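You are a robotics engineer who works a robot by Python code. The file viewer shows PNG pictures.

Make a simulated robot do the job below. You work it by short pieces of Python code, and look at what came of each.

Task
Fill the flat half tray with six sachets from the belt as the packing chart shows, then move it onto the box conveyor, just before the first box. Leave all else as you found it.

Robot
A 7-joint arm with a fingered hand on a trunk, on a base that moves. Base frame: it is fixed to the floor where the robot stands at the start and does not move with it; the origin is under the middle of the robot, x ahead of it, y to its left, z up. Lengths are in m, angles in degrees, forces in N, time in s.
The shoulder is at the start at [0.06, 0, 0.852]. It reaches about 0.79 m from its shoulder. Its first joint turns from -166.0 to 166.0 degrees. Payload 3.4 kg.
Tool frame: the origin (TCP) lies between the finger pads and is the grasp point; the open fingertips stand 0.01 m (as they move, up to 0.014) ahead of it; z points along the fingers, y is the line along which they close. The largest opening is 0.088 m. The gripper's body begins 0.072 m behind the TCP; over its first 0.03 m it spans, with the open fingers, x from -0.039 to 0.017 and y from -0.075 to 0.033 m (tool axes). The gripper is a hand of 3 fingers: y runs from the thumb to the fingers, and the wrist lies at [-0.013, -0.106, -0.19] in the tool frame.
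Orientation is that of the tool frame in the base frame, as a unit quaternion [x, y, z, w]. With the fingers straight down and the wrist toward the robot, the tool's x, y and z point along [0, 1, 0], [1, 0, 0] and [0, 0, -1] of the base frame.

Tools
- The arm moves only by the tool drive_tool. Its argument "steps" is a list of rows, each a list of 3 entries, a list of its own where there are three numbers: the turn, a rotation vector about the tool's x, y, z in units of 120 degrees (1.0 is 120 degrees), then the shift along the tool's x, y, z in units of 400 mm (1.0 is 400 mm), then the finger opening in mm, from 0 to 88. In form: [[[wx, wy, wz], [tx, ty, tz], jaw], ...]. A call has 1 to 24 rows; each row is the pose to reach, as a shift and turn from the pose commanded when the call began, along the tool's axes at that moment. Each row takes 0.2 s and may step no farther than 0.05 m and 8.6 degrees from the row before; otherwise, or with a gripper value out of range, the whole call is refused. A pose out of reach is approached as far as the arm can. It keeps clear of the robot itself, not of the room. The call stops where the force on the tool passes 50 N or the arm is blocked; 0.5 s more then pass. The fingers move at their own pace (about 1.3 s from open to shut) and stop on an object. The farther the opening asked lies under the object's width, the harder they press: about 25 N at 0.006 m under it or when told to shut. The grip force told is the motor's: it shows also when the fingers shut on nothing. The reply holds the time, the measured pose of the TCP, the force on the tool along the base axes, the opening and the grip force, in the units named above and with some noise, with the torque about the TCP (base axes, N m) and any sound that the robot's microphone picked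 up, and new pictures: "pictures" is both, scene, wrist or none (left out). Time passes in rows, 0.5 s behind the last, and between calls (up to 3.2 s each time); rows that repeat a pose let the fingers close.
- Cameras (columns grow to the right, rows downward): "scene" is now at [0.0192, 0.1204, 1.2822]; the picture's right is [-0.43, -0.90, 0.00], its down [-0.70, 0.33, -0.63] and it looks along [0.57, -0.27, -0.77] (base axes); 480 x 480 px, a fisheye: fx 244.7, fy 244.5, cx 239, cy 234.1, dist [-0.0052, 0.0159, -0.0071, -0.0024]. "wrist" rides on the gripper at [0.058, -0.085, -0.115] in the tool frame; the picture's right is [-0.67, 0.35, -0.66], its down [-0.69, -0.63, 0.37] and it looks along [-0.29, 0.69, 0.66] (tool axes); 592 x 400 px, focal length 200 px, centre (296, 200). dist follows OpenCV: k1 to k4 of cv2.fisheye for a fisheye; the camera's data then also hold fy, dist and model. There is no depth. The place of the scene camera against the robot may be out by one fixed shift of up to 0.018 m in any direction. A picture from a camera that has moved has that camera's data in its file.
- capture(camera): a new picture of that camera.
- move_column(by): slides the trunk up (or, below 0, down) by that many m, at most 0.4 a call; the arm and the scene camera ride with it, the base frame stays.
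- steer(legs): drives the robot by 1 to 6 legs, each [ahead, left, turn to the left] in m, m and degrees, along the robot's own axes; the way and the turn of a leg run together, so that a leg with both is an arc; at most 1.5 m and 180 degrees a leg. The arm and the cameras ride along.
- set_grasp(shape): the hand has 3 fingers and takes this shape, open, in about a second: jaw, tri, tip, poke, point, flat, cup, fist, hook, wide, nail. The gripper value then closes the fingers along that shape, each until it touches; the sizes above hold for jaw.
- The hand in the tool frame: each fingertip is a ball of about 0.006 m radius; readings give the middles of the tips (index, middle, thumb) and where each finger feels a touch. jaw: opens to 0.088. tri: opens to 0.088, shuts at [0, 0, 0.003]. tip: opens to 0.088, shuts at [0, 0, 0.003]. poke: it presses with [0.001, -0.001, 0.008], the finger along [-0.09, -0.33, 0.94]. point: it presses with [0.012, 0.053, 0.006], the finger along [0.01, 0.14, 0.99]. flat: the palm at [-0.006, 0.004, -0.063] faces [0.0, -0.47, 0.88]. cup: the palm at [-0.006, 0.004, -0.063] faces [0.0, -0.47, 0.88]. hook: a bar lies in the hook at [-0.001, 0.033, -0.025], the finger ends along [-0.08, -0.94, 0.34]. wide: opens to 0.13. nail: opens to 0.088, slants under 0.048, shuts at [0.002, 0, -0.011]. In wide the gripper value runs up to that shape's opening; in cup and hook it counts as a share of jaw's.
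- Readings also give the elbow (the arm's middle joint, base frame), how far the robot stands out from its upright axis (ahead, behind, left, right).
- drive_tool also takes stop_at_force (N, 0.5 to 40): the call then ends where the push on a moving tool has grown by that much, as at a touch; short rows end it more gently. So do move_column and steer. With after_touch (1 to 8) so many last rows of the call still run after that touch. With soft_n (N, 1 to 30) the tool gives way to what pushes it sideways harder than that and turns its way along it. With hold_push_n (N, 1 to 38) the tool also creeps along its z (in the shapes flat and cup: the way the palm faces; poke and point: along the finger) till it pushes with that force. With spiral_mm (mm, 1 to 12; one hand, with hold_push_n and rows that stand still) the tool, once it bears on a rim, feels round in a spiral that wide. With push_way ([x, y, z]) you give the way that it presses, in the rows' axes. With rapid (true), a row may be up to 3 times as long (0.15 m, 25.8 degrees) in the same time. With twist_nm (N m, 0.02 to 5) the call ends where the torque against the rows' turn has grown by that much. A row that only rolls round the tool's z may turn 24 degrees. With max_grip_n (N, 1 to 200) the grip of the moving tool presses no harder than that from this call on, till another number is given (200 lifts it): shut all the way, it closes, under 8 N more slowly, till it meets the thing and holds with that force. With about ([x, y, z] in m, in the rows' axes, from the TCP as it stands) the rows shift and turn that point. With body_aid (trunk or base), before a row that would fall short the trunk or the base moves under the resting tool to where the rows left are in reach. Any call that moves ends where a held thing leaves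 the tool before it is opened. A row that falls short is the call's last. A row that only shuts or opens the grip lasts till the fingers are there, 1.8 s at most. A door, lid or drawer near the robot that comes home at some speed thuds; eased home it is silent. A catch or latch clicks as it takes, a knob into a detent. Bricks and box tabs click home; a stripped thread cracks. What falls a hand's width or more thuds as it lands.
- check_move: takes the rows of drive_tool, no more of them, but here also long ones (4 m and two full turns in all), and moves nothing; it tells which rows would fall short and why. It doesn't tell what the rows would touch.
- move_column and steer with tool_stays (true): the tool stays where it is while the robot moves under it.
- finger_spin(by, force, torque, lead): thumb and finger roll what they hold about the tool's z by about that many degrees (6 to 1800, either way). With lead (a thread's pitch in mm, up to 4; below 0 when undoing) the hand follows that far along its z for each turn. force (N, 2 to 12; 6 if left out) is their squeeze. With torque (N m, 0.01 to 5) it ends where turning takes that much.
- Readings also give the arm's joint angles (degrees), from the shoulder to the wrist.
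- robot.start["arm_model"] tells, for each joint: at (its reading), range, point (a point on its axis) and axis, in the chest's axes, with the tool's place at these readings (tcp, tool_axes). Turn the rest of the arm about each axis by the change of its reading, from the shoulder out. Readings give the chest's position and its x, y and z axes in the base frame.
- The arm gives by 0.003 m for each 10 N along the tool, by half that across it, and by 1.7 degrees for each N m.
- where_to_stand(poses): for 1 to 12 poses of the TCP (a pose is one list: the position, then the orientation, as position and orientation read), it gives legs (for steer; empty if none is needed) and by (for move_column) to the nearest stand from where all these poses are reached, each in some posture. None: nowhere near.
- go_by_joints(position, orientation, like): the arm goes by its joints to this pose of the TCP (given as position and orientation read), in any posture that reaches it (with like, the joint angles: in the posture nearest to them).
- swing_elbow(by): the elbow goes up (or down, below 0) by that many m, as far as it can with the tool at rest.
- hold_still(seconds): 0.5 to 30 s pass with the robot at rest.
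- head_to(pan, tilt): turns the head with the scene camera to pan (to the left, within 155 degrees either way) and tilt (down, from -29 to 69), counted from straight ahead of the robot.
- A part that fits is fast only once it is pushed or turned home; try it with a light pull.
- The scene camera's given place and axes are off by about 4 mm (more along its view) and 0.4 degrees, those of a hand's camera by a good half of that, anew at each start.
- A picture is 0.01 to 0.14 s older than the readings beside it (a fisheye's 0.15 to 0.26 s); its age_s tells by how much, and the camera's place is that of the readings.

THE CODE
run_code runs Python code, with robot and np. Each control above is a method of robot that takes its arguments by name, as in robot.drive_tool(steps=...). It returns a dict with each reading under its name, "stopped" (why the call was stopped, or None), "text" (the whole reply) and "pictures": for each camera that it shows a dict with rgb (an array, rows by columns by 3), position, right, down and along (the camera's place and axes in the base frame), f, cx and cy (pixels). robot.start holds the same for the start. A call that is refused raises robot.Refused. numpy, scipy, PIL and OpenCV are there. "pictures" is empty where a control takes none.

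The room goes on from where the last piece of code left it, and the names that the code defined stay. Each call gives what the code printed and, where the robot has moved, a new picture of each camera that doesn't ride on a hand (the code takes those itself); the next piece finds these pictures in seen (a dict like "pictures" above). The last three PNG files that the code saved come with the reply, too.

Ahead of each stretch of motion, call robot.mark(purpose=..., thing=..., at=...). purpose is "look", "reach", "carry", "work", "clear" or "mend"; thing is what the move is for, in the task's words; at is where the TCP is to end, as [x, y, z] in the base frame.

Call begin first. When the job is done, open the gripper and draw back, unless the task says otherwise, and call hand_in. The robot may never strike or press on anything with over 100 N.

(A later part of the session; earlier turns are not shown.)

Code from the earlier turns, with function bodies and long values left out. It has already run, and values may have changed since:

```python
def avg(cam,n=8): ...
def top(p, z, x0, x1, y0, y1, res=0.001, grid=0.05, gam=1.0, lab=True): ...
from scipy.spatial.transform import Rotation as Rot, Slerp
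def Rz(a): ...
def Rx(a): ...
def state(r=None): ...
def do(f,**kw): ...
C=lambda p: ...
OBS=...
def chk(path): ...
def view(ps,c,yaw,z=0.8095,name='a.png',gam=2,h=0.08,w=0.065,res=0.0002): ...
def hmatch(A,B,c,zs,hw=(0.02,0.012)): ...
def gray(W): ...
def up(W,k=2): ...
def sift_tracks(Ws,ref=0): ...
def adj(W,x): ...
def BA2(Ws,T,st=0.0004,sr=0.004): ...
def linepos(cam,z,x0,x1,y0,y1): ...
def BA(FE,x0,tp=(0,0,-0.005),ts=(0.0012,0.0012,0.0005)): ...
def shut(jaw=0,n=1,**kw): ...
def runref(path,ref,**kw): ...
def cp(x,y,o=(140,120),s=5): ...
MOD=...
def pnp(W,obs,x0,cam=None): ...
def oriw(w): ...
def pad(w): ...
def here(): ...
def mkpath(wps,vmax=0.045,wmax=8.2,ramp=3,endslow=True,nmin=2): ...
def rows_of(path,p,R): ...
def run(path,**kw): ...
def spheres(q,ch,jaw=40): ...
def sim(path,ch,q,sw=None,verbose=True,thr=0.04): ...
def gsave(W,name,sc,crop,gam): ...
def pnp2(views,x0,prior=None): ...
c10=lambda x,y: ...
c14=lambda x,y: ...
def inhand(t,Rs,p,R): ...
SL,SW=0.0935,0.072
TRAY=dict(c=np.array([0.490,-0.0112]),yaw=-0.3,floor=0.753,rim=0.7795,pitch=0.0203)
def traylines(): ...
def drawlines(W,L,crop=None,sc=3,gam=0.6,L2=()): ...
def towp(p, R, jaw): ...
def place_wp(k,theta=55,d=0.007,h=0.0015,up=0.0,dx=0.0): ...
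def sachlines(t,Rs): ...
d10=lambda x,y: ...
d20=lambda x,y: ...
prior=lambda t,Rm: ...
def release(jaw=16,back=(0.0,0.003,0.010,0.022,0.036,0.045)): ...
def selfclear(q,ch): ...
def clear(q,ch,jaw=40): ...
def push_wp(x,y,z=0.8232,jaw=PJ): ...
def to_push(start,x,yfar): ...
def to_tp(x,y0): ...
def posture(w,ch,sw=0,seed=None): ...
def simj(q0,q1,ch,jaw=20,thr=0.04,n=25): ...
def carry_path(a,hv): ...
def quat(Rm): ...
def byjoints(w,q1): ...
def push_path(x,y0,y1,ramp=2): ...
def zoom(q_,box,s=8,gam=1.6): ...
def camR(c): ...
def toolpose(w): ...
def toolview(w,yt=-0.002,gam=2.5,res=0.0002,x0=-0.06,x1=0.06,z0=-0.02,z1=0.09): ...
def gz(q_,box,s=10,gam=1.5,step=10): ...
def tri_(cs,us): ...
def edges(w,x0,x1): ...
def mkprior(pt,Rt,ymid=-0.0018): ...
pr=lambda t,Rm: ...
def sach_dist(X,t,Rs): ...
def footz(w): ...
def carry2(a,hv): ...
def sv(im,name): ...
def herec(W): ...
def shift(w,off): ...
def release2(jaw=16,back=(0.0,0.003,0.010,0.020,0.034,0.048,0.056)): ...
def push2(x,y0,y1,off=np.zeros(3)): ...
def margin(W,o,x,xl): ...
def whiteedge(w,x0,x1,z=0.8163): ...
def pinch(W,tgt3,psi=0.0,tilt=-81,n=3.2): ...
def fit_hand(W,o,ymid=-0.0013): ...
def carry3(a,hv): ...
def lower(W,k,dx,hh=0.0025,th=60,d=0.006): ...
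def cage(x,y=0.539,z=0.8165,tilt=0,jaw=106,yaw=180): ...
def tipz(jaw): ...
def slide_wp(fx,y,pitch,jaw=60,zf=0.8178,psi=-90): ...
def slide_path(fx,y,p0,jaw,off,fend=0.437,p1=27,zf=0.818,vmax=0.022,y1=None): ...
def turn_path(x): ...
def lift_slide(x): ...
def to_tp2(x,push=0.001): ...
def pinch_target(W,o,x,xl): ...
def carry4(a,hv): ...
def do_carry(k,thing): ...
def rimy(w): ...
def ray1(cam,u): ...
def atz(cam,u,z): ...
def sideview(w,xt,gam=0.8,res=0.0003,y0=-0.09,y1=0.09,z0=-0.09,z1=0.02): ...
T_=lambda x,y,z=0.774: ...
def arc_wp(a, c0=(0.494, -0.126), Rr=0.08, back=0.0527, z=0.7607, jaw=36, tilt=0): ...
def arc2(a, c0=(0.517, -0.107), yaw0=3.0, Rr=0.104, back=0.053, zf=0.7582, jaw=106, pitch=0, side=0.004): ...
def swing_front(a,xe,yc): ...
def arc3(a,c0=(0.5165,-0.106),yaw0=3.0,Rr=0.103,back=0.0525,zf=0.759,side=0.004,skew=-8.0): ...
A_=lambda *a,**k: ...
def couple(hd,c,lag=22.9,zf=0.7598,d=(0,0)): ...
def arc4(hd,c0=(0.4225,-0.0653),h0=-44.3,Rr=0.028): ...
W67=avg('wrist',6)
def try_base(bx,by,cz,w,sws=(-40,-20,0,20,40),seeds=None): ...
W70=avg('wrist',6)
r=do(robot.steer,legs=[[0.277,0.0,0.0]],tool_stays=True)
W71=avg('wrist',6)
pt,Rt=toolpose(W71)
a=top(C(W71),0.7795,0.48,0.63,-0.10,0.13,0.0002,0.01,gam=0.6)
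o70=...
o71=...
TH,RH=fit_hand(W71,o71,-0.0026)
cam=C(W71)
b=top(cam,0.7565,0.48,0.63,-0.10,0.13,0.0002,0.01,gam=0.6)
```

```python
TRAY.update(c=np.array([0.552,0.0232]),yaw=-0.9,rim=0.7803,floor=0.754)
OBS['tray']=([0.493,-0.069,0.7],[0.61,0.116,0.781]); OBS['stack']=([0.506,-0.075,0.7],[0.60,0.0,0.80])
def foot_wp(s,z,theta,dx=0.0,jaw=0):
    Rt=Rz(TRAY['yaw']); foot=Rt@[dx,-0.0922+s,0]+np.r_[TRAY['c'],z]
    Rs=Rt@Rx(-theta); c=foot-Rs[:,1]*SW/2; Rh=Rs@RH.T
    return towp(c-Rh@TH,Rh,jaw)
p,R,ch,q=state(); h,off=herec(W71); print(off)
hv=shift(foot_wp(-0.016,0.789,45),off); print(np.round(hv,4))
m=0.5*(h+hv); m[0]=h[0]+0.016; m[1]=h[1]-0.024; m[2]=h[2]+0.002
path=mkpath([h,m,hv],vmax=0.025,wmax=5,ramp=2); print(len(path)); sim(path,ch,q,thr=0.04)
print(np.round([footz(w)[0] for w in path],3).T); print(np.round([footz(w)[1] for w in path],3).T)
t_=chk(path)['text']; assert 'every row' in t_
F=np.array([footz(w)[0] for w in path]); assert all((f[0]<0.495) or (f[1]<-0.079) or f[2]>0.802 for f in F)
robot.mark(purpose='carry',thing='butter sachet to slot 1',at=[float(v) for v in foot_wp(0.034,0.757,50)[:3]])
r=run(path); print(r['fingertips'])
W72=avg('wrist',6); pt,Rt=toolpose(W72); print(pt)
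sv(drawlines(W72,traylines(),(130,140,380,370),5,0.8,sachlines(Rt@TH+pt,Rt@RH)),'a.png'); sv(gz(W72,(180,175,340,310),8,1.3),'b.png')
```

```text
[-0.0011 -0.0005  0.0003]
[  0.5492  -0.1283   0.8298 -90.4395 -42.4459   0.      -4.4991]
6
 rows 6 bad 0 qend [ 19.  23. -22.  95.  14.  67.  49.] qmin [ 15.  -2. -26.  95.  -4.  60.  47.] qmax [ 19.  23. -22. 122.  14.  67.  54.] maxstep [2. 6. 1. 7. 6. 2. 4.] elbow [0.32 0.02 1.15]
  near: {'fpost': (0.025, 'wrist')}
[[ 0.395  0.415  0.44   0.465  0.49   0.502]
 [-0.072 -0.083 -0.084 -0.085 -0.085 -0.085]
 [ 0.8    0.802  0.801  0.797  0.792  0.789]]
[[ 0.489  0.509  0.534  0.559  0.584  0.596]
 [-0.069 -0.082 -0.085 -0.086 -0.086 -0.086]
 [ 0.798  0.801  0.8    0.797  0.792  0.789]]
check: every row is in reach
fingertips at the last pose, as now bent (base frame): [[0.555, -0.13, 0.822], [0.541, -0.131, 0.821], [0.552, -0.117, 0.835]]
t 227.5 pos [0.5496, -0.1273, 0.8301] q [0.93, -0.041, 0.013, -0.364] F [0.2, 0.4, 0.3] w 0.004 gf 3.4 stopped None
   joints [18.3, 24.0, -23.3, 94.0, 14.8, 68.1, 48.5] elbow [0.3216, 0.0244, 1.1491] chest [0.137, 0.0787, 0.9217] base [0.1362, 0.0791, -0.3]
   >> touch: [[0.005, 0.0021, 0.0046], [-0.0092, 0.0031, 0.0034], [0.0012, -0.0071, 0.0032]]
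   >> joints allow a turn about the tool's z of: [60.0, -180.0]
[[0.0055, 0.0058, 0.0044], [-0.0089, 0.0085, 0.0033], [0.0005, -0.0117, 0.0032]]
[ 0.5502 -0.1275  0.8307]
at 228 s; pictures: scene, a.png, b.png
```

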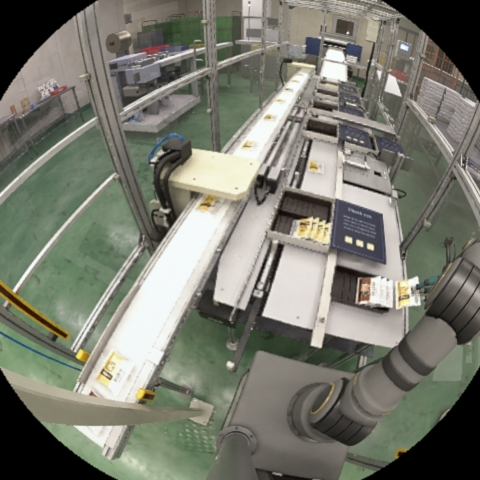

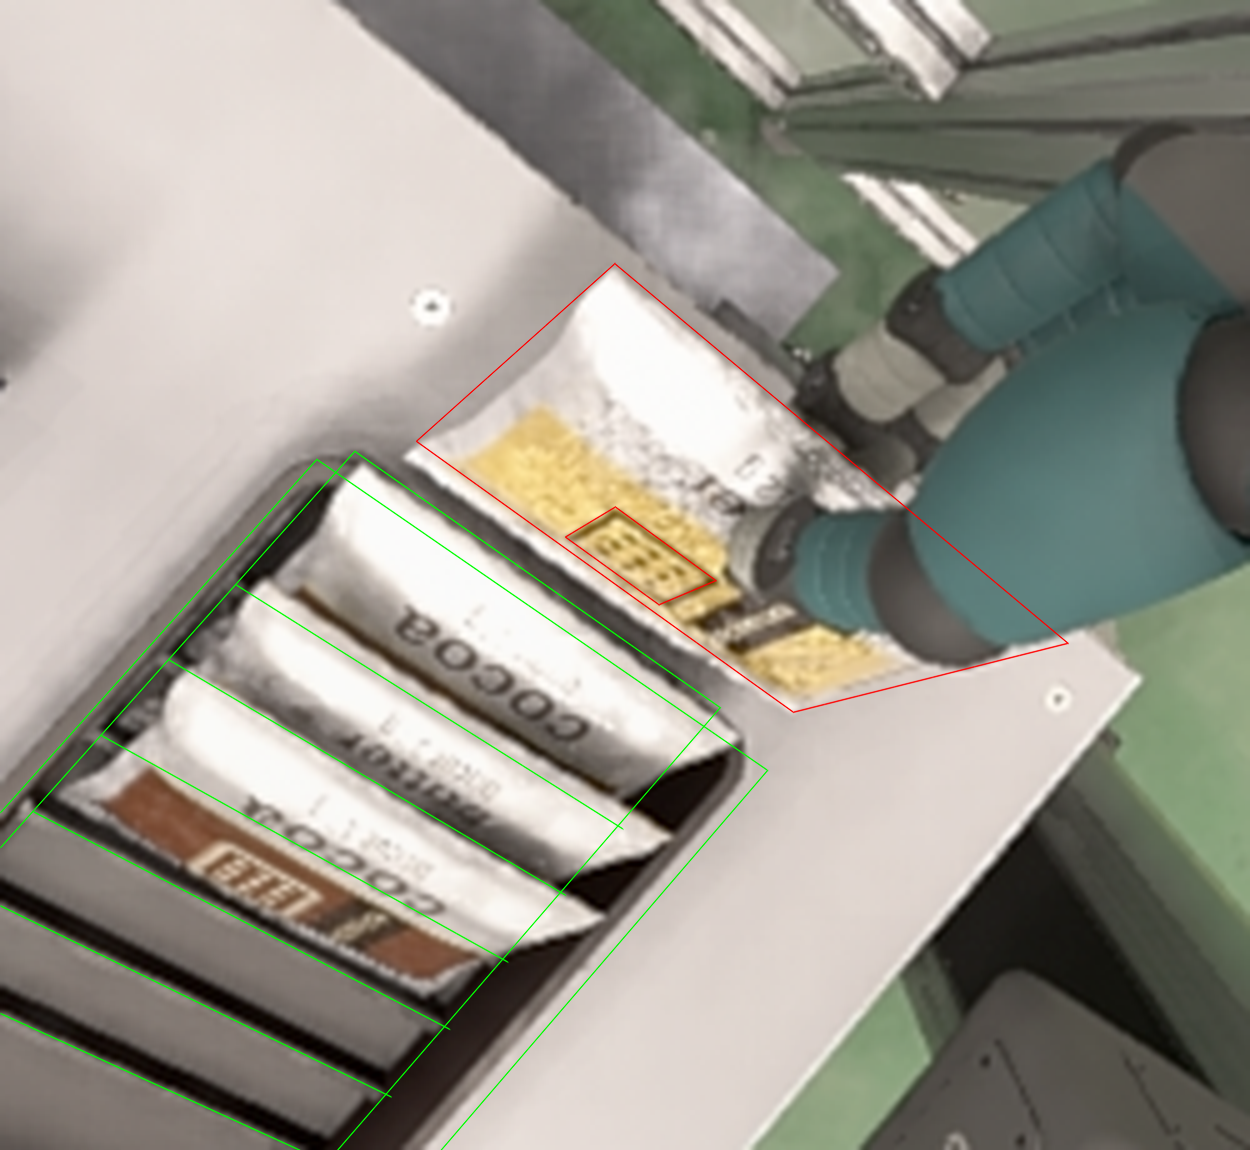

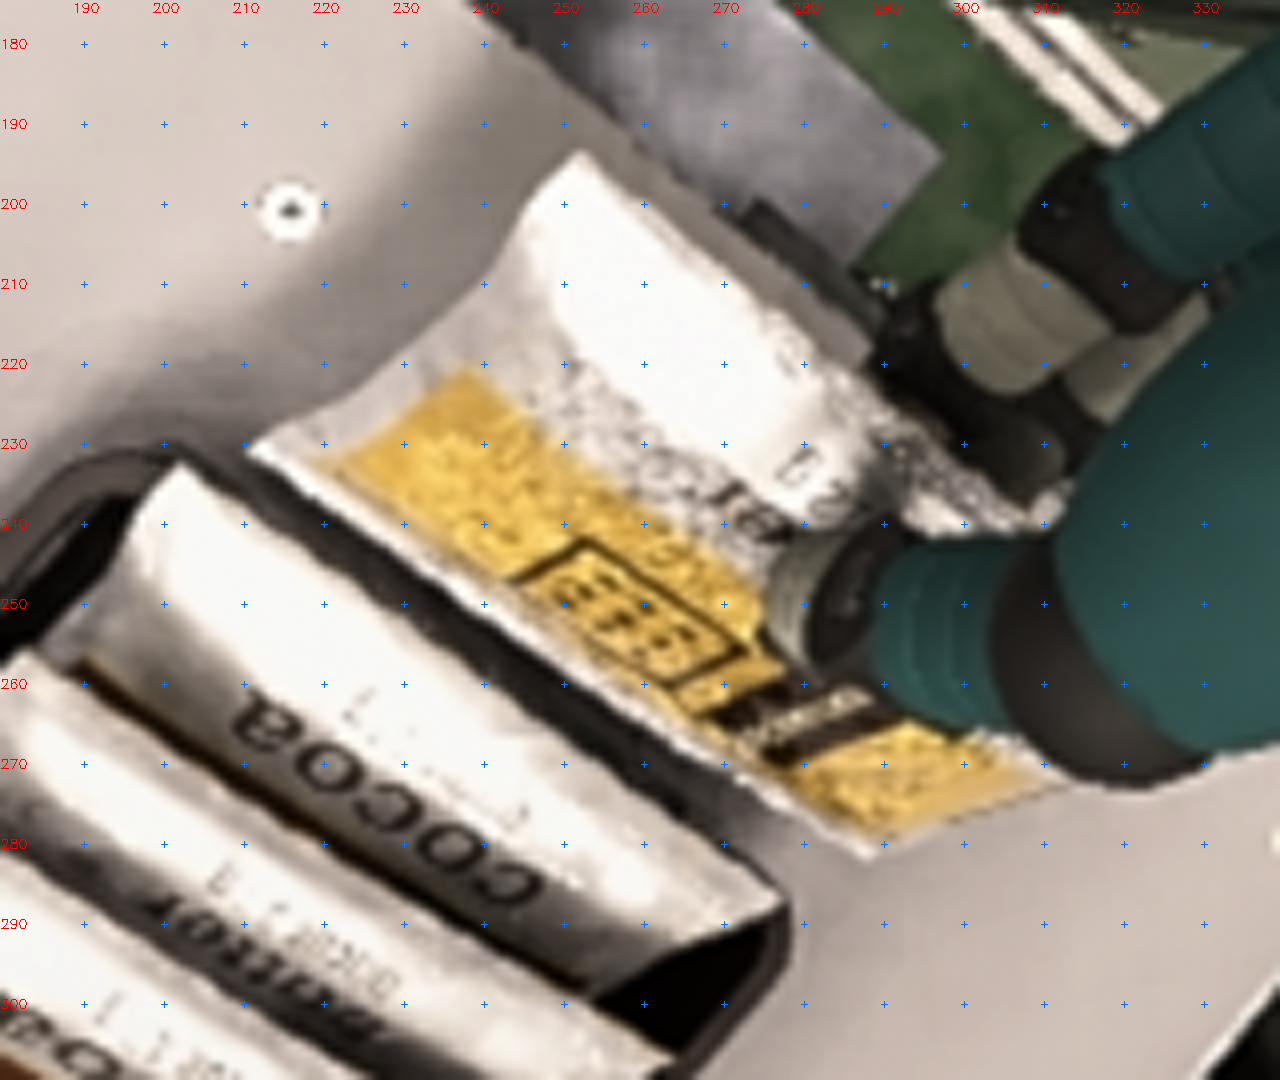

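```python
def tri(views):
    A=np.zeros((3,3)); b=np.zeros(3); rays=[]
    for cam,u in views:
        o_,d=ray1(cam,u); d=d/np.linalg.norm(d); M=np.eye(3)-np.outer(d,d); A+=M; b+=M@o_; rays.append((o_,d))
    X=np.linalg.solve(A,b); return X.round(4),[round(float(np.linalg.norm(np.cross(X-o_,d))),4) for o_,d in rays]
c1,c2=C(W71),C(W72)
print('screw',tri([(c1,(136.5,105.3)),(c2,(215.8,200.7))]))
print('screw2',tri([(c1,(287,218)),(c2,(341,279.2))]))
print('#2 far',tri([(c1,(105.7,117.3)),(c2,(202,232))]))
print('#2 near',tri([(c1,(204.8,199.3)),(c2,(277.7,287.3))]))
print('#3 near',tri([(c1,(185.2,220.3)),(c2,(264,307))]))
o72=dict(y1=(288.5,279),y2=(311,272),y3=(221,232.5),y4=(237.7,220.3),c3=(252.3,193),c2=(210.3,230.7),c1=(287.7,282),l2=(252.2,241.8),l3=(272.5,255.7),l1=(243.3,247.3),l4=(262.7,260.5))
TH,RH=fit_hand(W72,o72,-0.0026); pt,Rt=toolpose(W72)
print('foot',np.round([Rt@(TH+RH@MOD[k])+pt for k in('c1','c2')],4))
a=top(c2,0.7795,0.48,0.63,-0.10,0.07,0.0002,0.01,gam=0.6); sv(a,'a.png')
print(c2['position'])
```

```text
screw (array([ 0.6102, -0.0969,  0.7484]), [0.0002, 0.0002])
screw2 (array([ 0.4196, -0.113 ,  0.7477]), [0.0003, 0.0003])
#2 far (array([ 0.6014, -0.0743,  0.7848]), [0.0003, 0.0003])
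#2 near (array([ 0.5066, -0.0722,  0.787 ]), [0.0003, 0.0003])
#3 near (array([ 0.5061, -0.0486,  0.7901]), [0.0002, 0.0002])
res [-0.2  0.   0.6  0.8 -4.4 -1.2  0.8  0.1 -0.7  0.1  0.4 -0.3  0.8 -0.5  0.4 -0.1  0.8  0.1 -1.2  0.9 -1.3  0.6  0.9]
centre in tool [-0.0015 -0.0033  0.0214] rot vs nominal (sachet xyz) [ 4.1 -5.2  1.9] pinch in sachet [ 0.0009 -0.0184  0.0007]
foot [[ 0.5038 -0.0847  0.7912]
 [ 0.5969 -0.0833  0.7935]]
[ 0.6105 -0.1467  0.9768]
at 228 s; pictures: a.png
```

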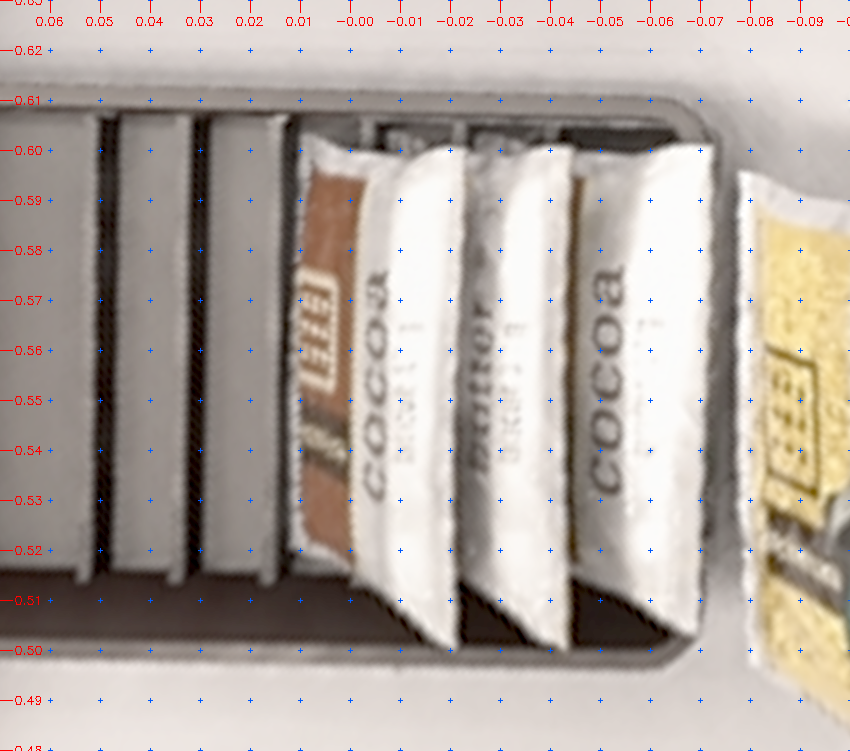

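```python
TRAY.update(c=np.array([0.553,0.0232]),yaw=-1.0,rim=0.778,floor=0.752)
p,R,ch,q=state(); h,off=herec(W72); print(off)
F=[(-0.0135,0.7875,45),(-0.012,0.7835,44.5),(-0.009,0.7815,44),(-0.005,0.7812,44),(-0.0015,0.7825,44.5),(0.002,0.7832,46),(0.0055,0.7834,48),(0.0085,0.7832,50),(0.0105,0.7818,51)]
path=np.array([shift(foot_wp(*f),off) for f in F]); print(np.round(path,4)); sim(path,ch,q,thr=0.03)
t_=chk(path)['text']; assert 'every row' in t_
r=run(path); print(r['fingertips'])
W73=avg('wrist',6); pt,Rt=toolpose(W73); print(pt)
sv(drawlines(W73,traylines(),(130,140,380,370),5,0.8,sachlines(Rt@TH+pt,Rt@RH)),'a.png'); sv(gz(W73,(180,175,340,310),8,1.3),'b.png')
```

```text
[-0.0006  0.0002 -0.0006]
[[  0.5503  -0.1243   0.8263 -93.0215 -40.7485   0.      -3.9158]
 [  0.5504  -0.1232   0.8219 -93.0601 -41.2478   0.      -3.8867]
 [  0.5504  -0.1205   0.8196 -93.0979 -41.7472   0.      -3.8584]
 [  0.5505  -0.1165   0.8193 -93.0979 -41.7472   0.      -3.8584]
 [  0.5506  -0.1127   0.8209 -93.0601 -41.2478   0.      -3.8867]
 [  0.5506  -0.1081   0.8227 -92.942  -39.7498   0.      -3.9765]
 [  0.5507  -0.1032   0.8244 -92.7724 -37.7526   0.      -4.1088]
 [  0.5508  -0.0987   0.8255 -92.5868 -35.7557   0.      -4.2575]
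 [  0.5508  -0.096    0.8248 -92.4871 -34.7574   0.      -4.3389]]
 rows 9 bad 0 qend [  8.  18. -24. 103.   5.  62.  62.] qmin [  8.  18. -24.  94.   5.  62.  48.] qmax [ 18.  24. -23. 103.  15.  68.  62.] maxstep [2. 2. 1. 2. 2. 1. 4.] elbow [0.3  0.05 1.16]
  near: {'stack': (0.024, 'thumb')}
check: every row is in reach
fingertips at the last pose, as now bent (base frame): [[0.556, -0.099, 0.817], [0.542, -0.1, 0.817], [0.553, -0.085, 0.828]]
t 229.8 pos [0.5509, -0.0959, 0.8235] q [0.953, -0.057, 0.004, -0.299] F [-0.8, 0.3, -1.0] w 0.004 gf 3.2 stopped None
   joints [8.4, 18.3, -24.4, 102.0, 5.4, 61.8, 61.7] elbow [0.3058, 0.0484, 1.1565] chest [0.137, 0.0788, 0.9217] base [0.1362, 0.0791, -0.3]
   >> touch: [[0.0053, 0.0023, 0.004], [-0.009, 0.0038, 0.0038], [0.0012, -0.0071, 0.0032]]
   >> joints allow a turn about the tool's z of: [70.0, -200.0]
[[0.0055, 0.0058, 0.0044], [-0.0089, 0.0085, 0.0033], [0.0005, -0.0117, 0.0032]]
[ 0.55   -0.0967  0.8241]
at 230 s; pictures: scene, a.png, b.png
```

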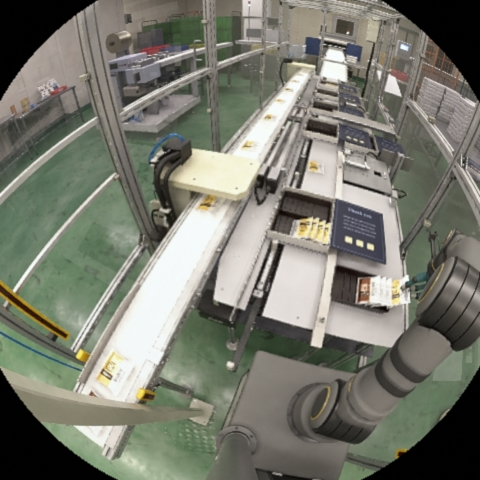

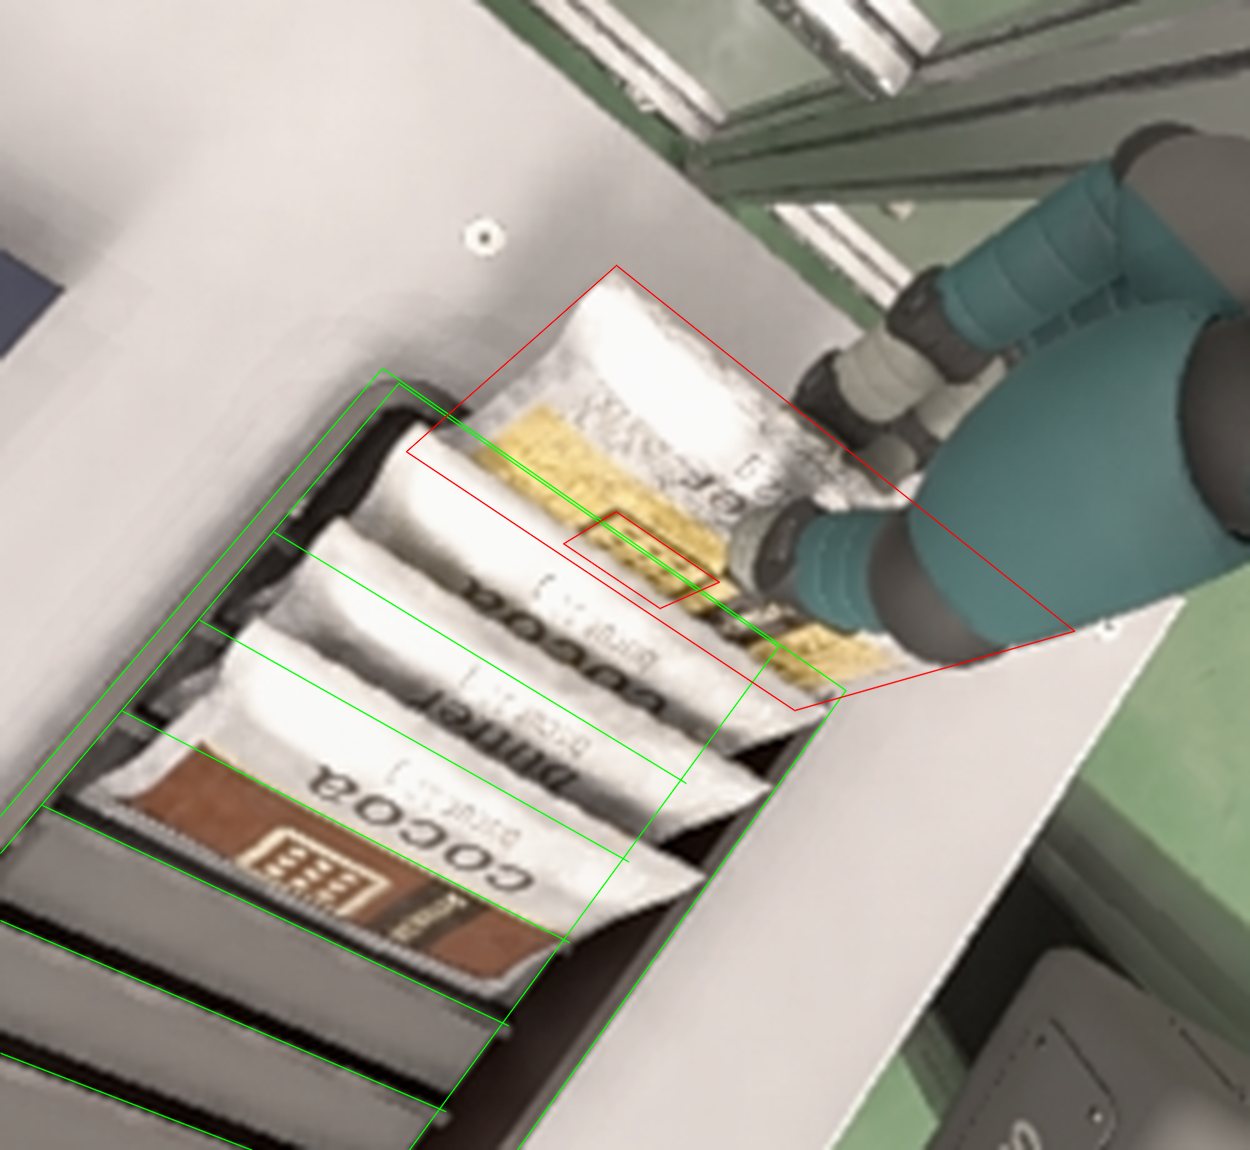

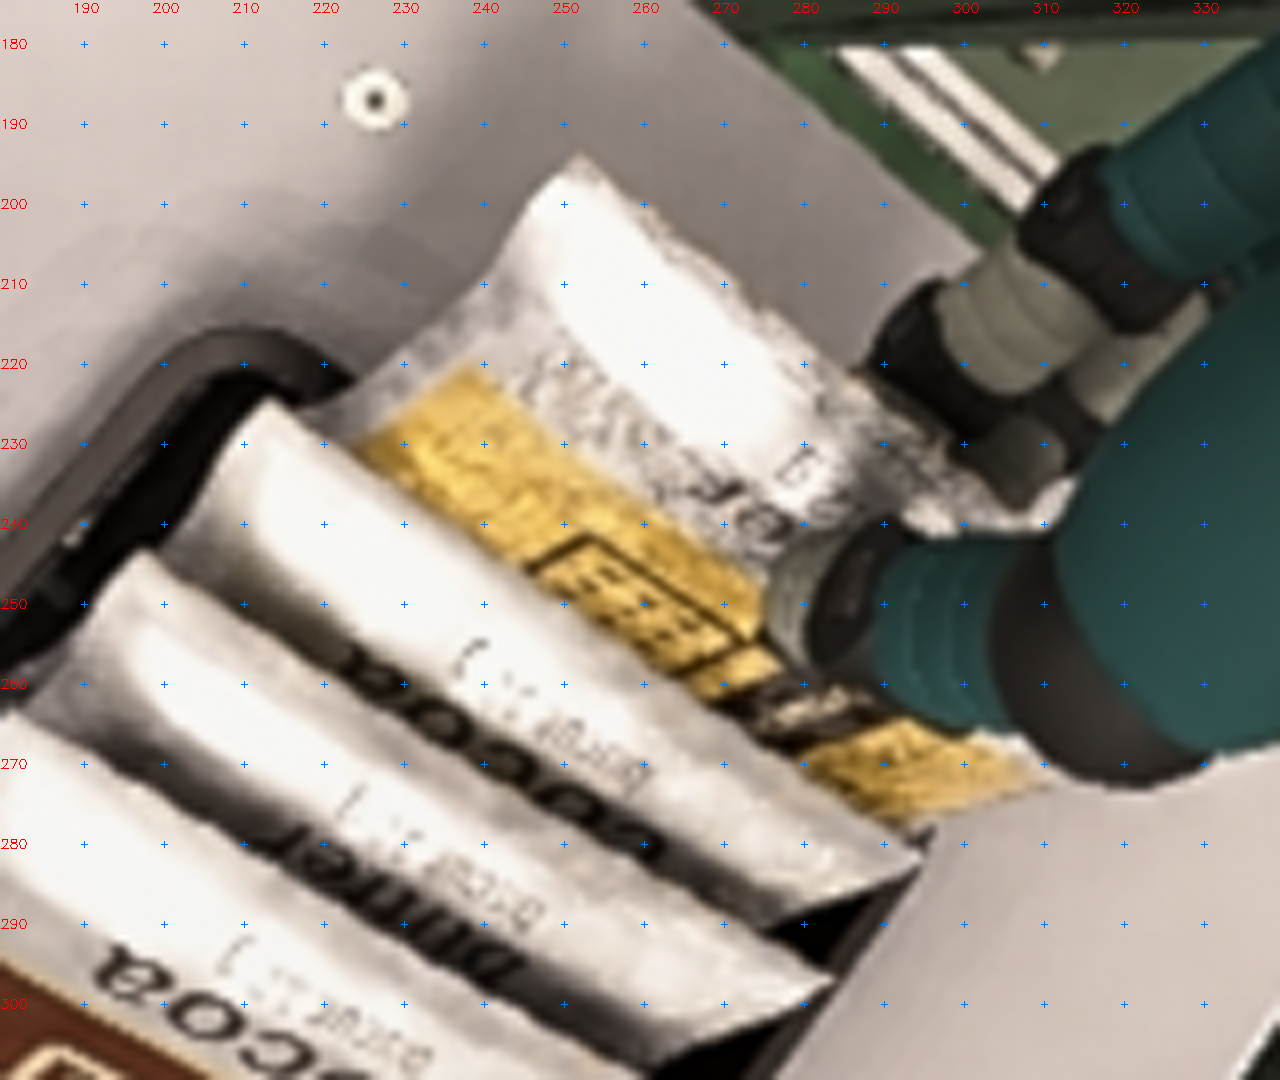

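```python
c3=C(W73)
a=top(c3,0.778,0.48,0.63,-0.11,0.06,0.0002,0.01,gam=0.6); sv(a,'a.png')
print('screw',atz(c3,(226.3,187),0.7484),tri([(c1,(136.5,105.3)),(c2,(215.8,200.7)),(c3,(226.3,187))]))
print('foot',np.round([Rt@(TH+RH@MOD[k])+pt for k in('c1','c2')],4), Rot.from_matrix(Rt@RH).as_euler('ZXY',degrees=True))
# #2 top edge from its length
for z in (0.792,0.796,0.80):
    A_,B_=atz(c3,(213,224),z),atz(c3,(295,281.5),z); print(z,A_.round(4),B_.round(4),np.linalg.norm(A_-B_).round(4))
```

```text
screw [ 0.6084 -0.0975  0.7484] (array([ 0.6093, -0.0972,  0.7503]), [0.0006, 0.0008, 0.0009])
foot [[ 0.5031 -0.0584  0.7808]
 [ 0.5962 -0.0591  0.7798]] [ -0.6863 -50.9597   0.1829]
0.792 [ 0.5992 -0.0668  0.792 ] [ 0.5038 -0.064   0.792 ] 0.0955
0.796 [ 0.5996 -0.0675  0.796 ] [ 0.5063 -0.0648  0.796 ] 0.0933
0.8 [ 0.6    -0.0682  0.8   ] [ 0.5088 -0.0655  0.8   ] 0.0912
at 230 s; pictures: a.png
```

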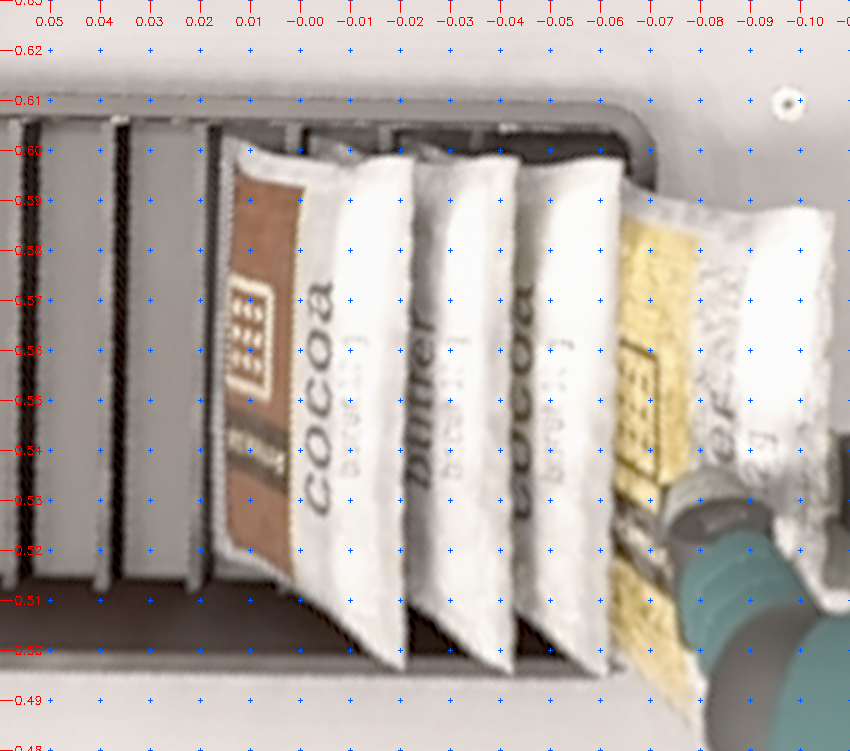

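```python
def rim_wp(L,th,o=0.0070,dx=0.001,jaw=0):
    c,s_=np.cos(np.radians(th)),np.sin(np.radians(th))
    return foot_wp(0.003+L*c+o*s_,0.778-L*s_+o*c,th,dx,jaw)
p,R,ch,q=state(); h,off=herec(W73); print(off)
Ls=[0.005,0.009,0.0135,0.018,0.0225,0.0265,0.030,0.0325,0.0335]
path=np.array([shift(rim_wp(L,np.interp(L,[0.003,0.0335],[51,46]),0.0072),off) for L in Ls]); print(np.round(h,4)); print(np.round(path,4)); sim(path,ch,q,thr=0.03)
t_=chk(path)['text']; assert 'every row' in t_
r=run(path); print(r['fingertips'])
W74=avg('wrist',6); pt,Rt=toolpose(W74); print(pt)
sv(drawlines(W74,traylines(),(130,140,380,370),5,0.8,sachlines(Rt@TH+pt,Rt@RH)),'a.png'); sv(gz(W74,(180,165,340,300),8,1.3),'b.png')
```

```text
[ 0.0009  0.0008 -0.0006]
[  0.5509  -0.0959   0.8235 -92.4871 -34.7574   0.      -4.3389]
[[  0.5534  -0.0944   0.8214 -92.5204 -35.0847   0.      -4.3117]
 [  0.5534  -0.0924   0.818  -92.5852 -35.7393   0.      -4.2588]
 [  0.5535  -0.09     0.8143 -92.6558 -36.4759   0.      -4.2018]
 [  0.5535  -0.0874   0.8106 -92.7239 -37.2124   0.      -4.1473]
 [  0.5535  -0.0848   0.8069 -92.7897 -37.949    0.      -4.0951]
 [  0.5536  -0.0825   0.8038 -92.8465 -38.6038   0.      -4.0506]
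 [  0.5536  -0.0803   0.8011 -92.8948 -39.1768   0.      -4.0129]
 [  0.5536  -0.0788   0.7992 -92.9286 -39.5861   0.      -3.9868]
 [  0.5537  -0.0781   0.7984 -92.942  -39.7498   0.      -3.9765]]
 rows 9 bad 0 qend [ 10.  21. -22. 104.  11.  60.  59.] qmin [  8.  18. -24. 102.   5.  60.  59.] qmax [ 10.  21. -22. 104.  11.  62.  62.] maxstep [0. 0. 0. 0. 1. 0. 0.] elbow [0.32 0.04 1.15]
  near: {'tray': (0.011, 'tip'), 'stack': (-0.003, 'thumb')}
check: every row is in reach
fingertips at the last pose, as now bent (base frame): [[0.559, -0.081, 0.791], [0.545, -0.082, 0.791], [0.555, -0.068, 0.804]]
t 232.0 pos [0.5549, -0.0795, 0.7977] q [0.939, -0.054, 0.004, -0.338] F [0.6, 0.2, -0.7] w 0.004 gf 2.9 stopped None
   joints [10.3, 21.5, -22.4, 103.2, 11.1, 59.9, 58.6] elbow [0.3173, 0.043, 1.1533] chest [0.137, 0.0788, 0.9217] base [0.1362, 0.0791, -0.3]
   >> touch: [[0.0049, 0.0022, 0.0043], [-0.0095, 0.0026, 0.0029], [0.0005, -0.0069, 0.0034]]
   >> joints allow a turn about the tool's z of: [80.0, -200.0]
[[0.0055, 0.0058, 0.0044], [-0.0089, 0.0085, 0.0033], [0.0005, -0.0117, 0.0032]]
[ 0.5541 -0.0795  0.7993]
at 232 s; pictures: scene, a.png, b.png
```

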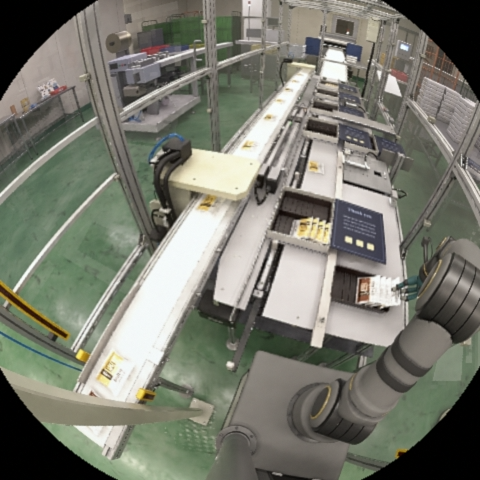

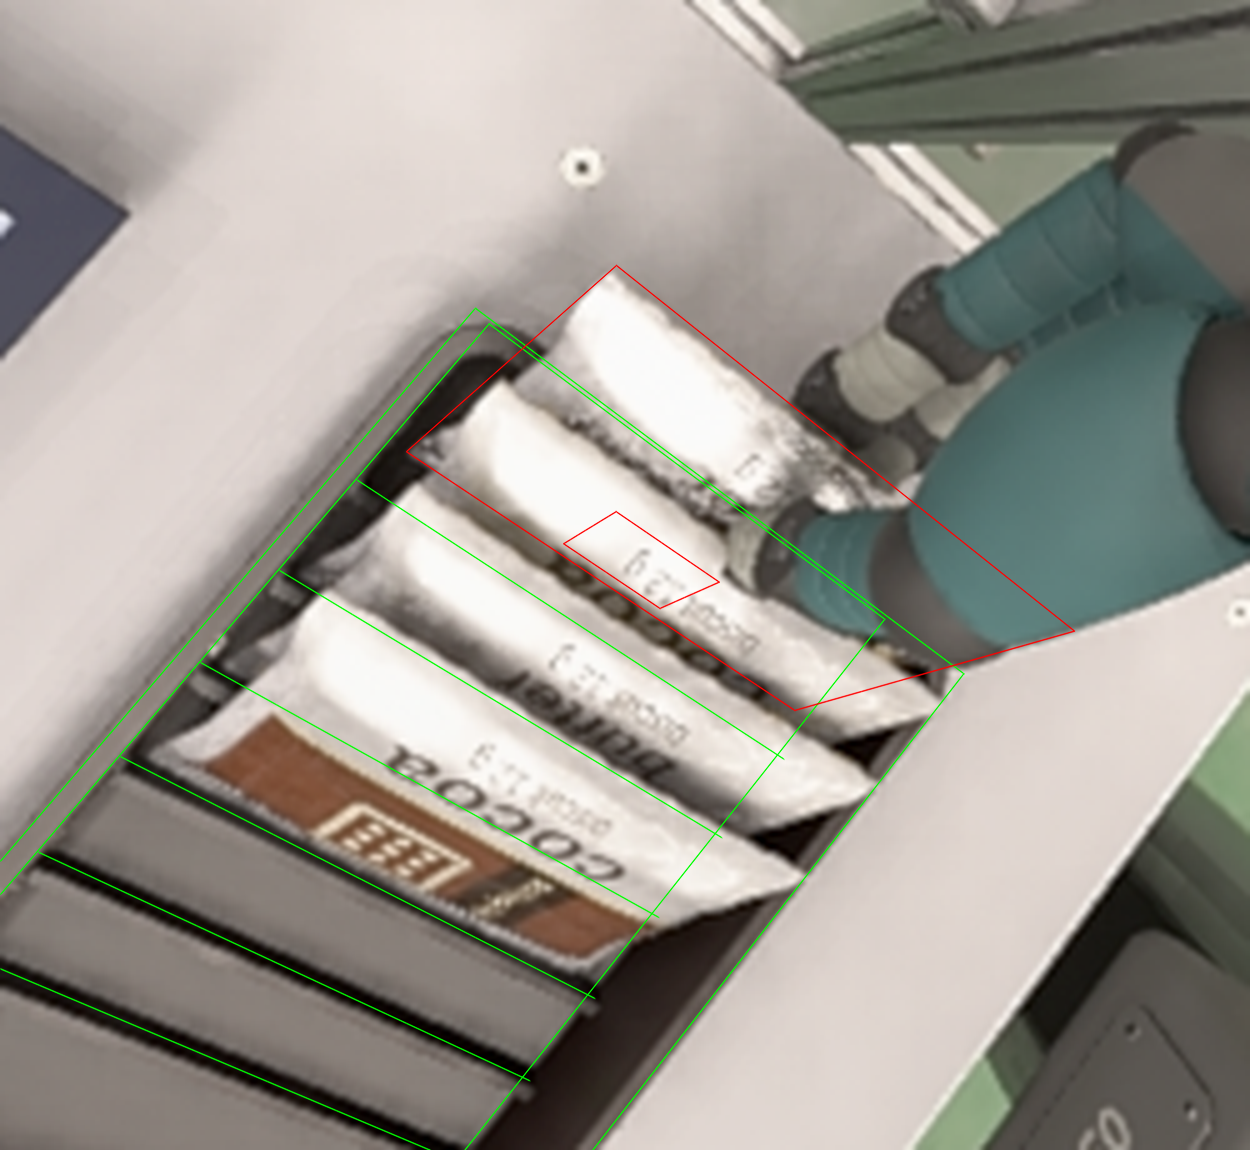

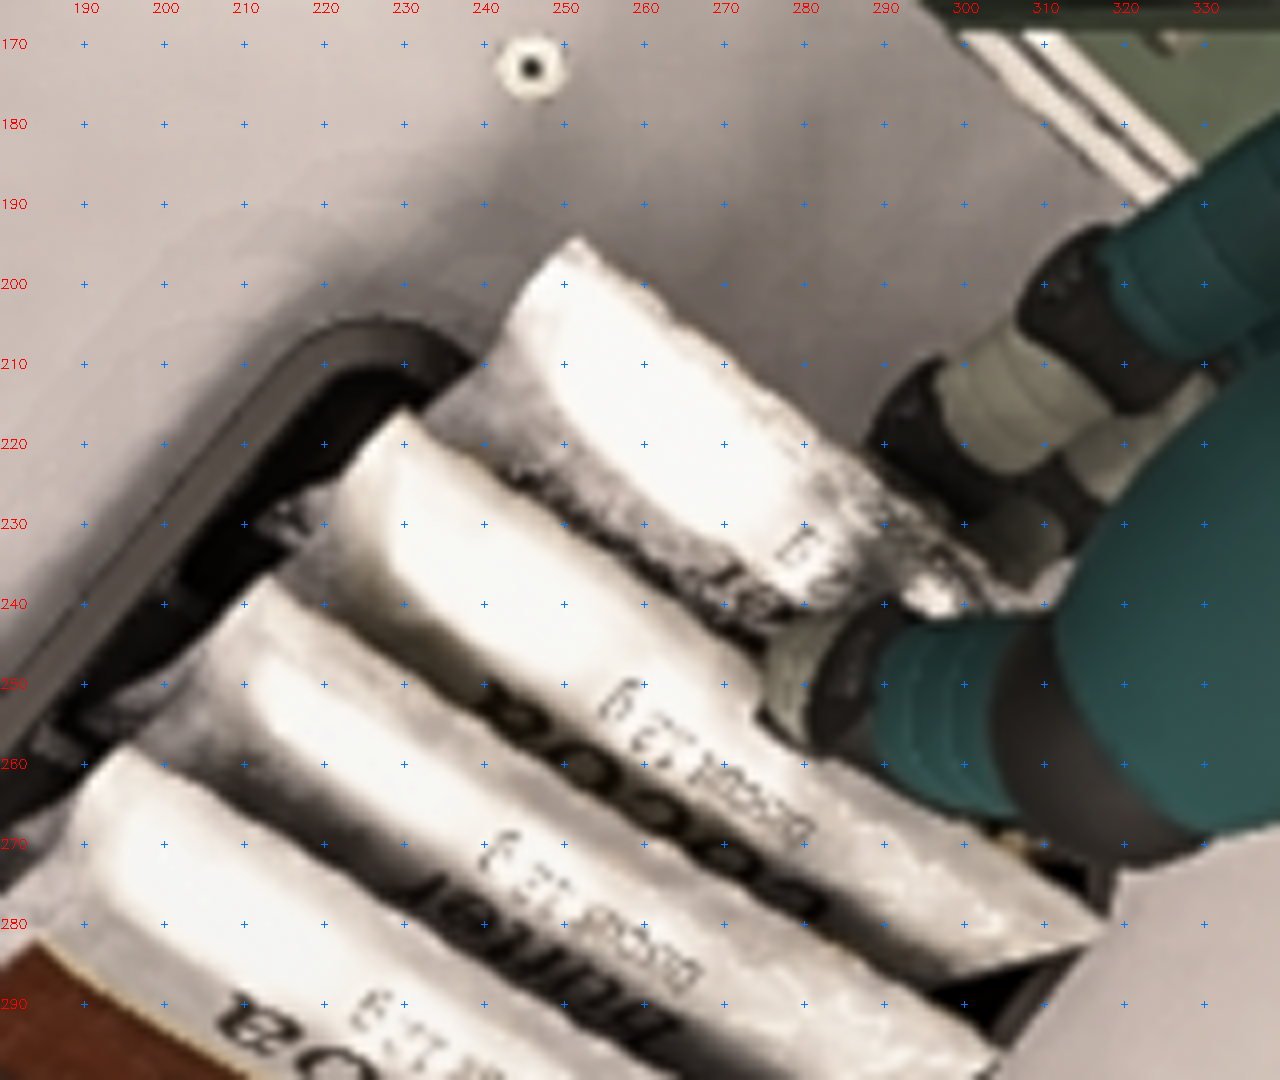

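```python
c4=C(W74)
print('screw',atz(c4,(245.8,173),0.7495))
print('foot',np.round([Rt@(TH+RH@MOD[k])+pt for k in('c1','c2')],4), Rot.from_matrix(Rt@RH).as_euler('ZXY',degrees=True))
for z in (0.792,0.796,0.80):
    A_,B_=atz(c4,(229.7,215.5),z),atz(c4,(318,280.5),z); print(z,A_.round(4),B_.round(4),np.linalg.norm(A_-B_).round(4))
print('tips',np.round([pt+Rt@t_ for t_ in r['fingertips']],4))
a=top(c4,0.778,0.48,0.63,-0.11,0.06,0.0002,0.01,gam=0.6); b=top(c4,0.755,0.55,0.63,-0.08,0.04,0.0001,0.01,gam=0.45); sv(a,'a.png'); sv(b,'b.png'); print(c4['position'])
```

```text
screw [ 0.6083 -0.0973  0.7495]
foot [[ 0.5074 -0.0378  0.759 ]
 [ 0.6006 -0.0382  0.7587]] [ -0.9343 -46.1106  -0.352 ]
0.792 [ 0.6    -0.0645  0.792 ] [ 0.5041 -0.0623  0.792 ] 0.0959
0.796 [ 0.6004 -0.0652  0.796 ] [ 0.5071 -0.0631  0.796 ] 0.0934
0.8 [ 0.6009 -0.066   0.8   ] [ 0.5101 -0.0639  0.8   ] 0.0909
tips [[ 0.5592 -0.0817  0.7921]
 [ 0.5446 -0.083   0.7916]
 [ 0.5559 -0.0686  0.8043]]
[ 0.6181 -0.0927  0.9445]
at 232 s; pictures: a.png, b.png
```

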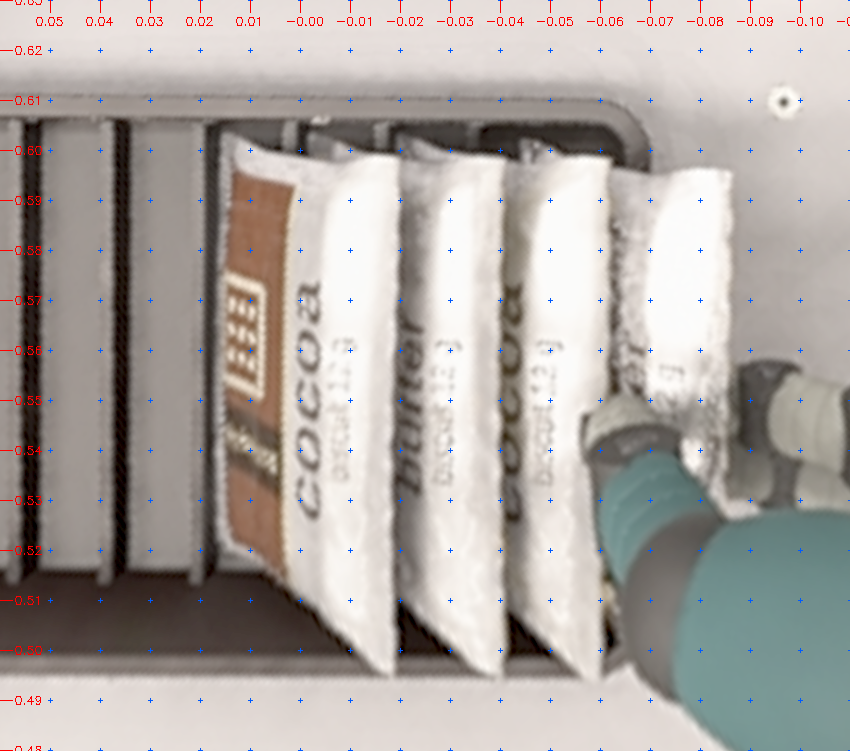

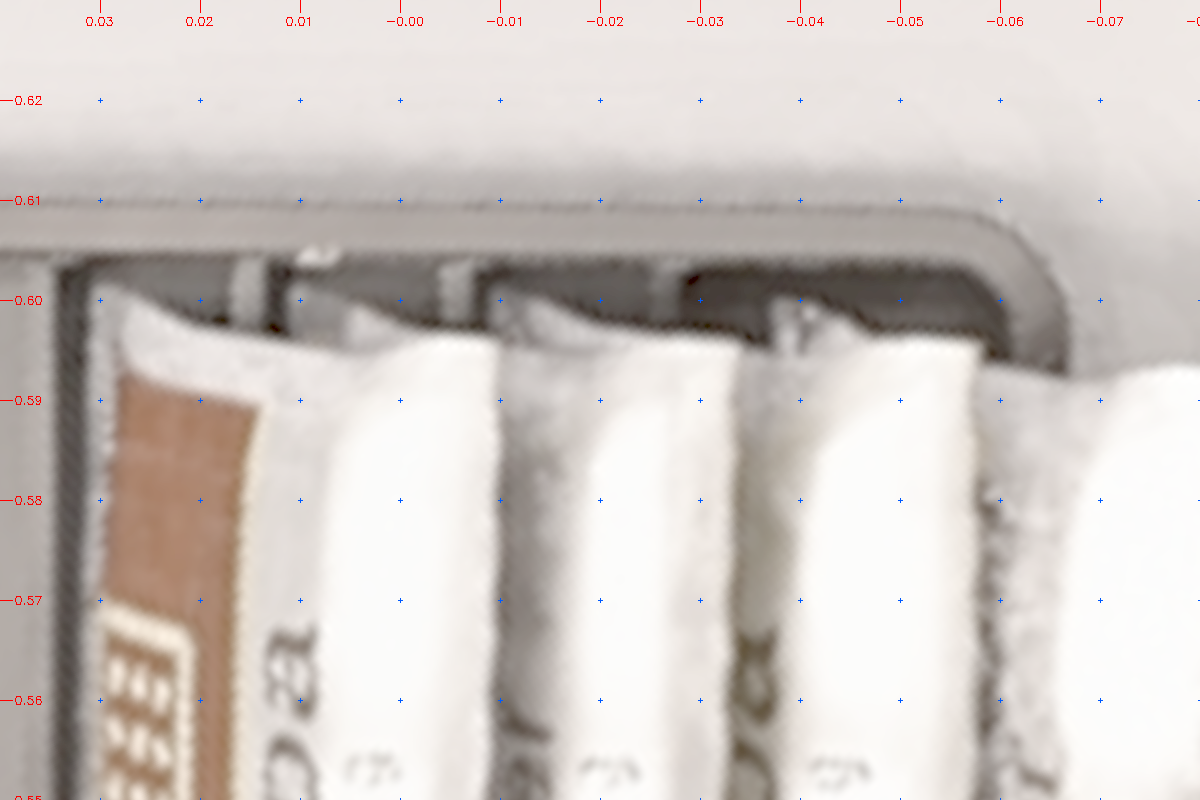

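```python
p,R,ch,q=state(); h=np.array(towp(p,R,0))
Rs=Rt@RH; dn=-Rs[:,2]; al=Rs[:,1]; up_=-R[:,1]; print(al,up_)
seq=[(11,0.003,0,0),(15,0.005,0,0),(19,0.007,0.0005,0),(19,0.007,0.0025,0),(19,0.007,0.005,0.0003),(19,0.007,0.0075,0.0006),(19,0.007,0.0095,0.0009),(19,0.007,0.0105,0.0012)]
path=[[*(p+up_*s_+al*a_+dn*d_),h[3],h[4],j,h[6]] for j,s_,a_,d_ in seq]
robot.mark(purpose='carry',thing='butter sachet into slot 1',at=[float(v) for v in path[-1][:3]])
r=run(path); print(r['fingertips'])
W75=avg('wrist',6); pt,Rt5=toolpose(W75); print(pt); print('tips',np.round([pt+Rt5@t_ for t_ in r['fingertips']],4))
c5=C(W75); sv(gz(W75,(160,165,350,340),6,1.0),'a.png'); sv(top(c5,0.755,0.55,0.63,-0.08,0.04,0.0001,0.01,gam=0.45),'b.png')
```

```text
[ 0.0113  0.6932 -0.7207] [0.0988 0.7654 0.6359]
t 234.1 pos [0.5558, -0.0672, 0.7941] q [0.939, -0.054, 0.005, -0.339] F [-0.5, -1.3, -0.2] w 0.0205 gf 0.1 stopped None
   joints [9.0, 20.7, -22.0, 105.0, 10.9, 58.8, 60.1] elbow [0.3154, 0.0501, 1.1547] chest [0.137, 0.0788, 0.9217] base [0.1362, 0.0791, -0.3]
   >> joints allow a turn about the tool's z of: [80.0, -210.0]
[[0.0052, 0.016, 0.0029], [-0.0085, 0.0155, 0.0037], [0.0, -0.0166, 0.0021]]
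[ 0.5552 -0.0662  0.7952]
tips [[ 0.5589 -0.0772  0.7826]
 [ 0.5454 -0.0748  0.7827]
 [ 0.5569 -0.0522  0.8042]]
at 235 s; pictures: scene, a.png, b.png
```

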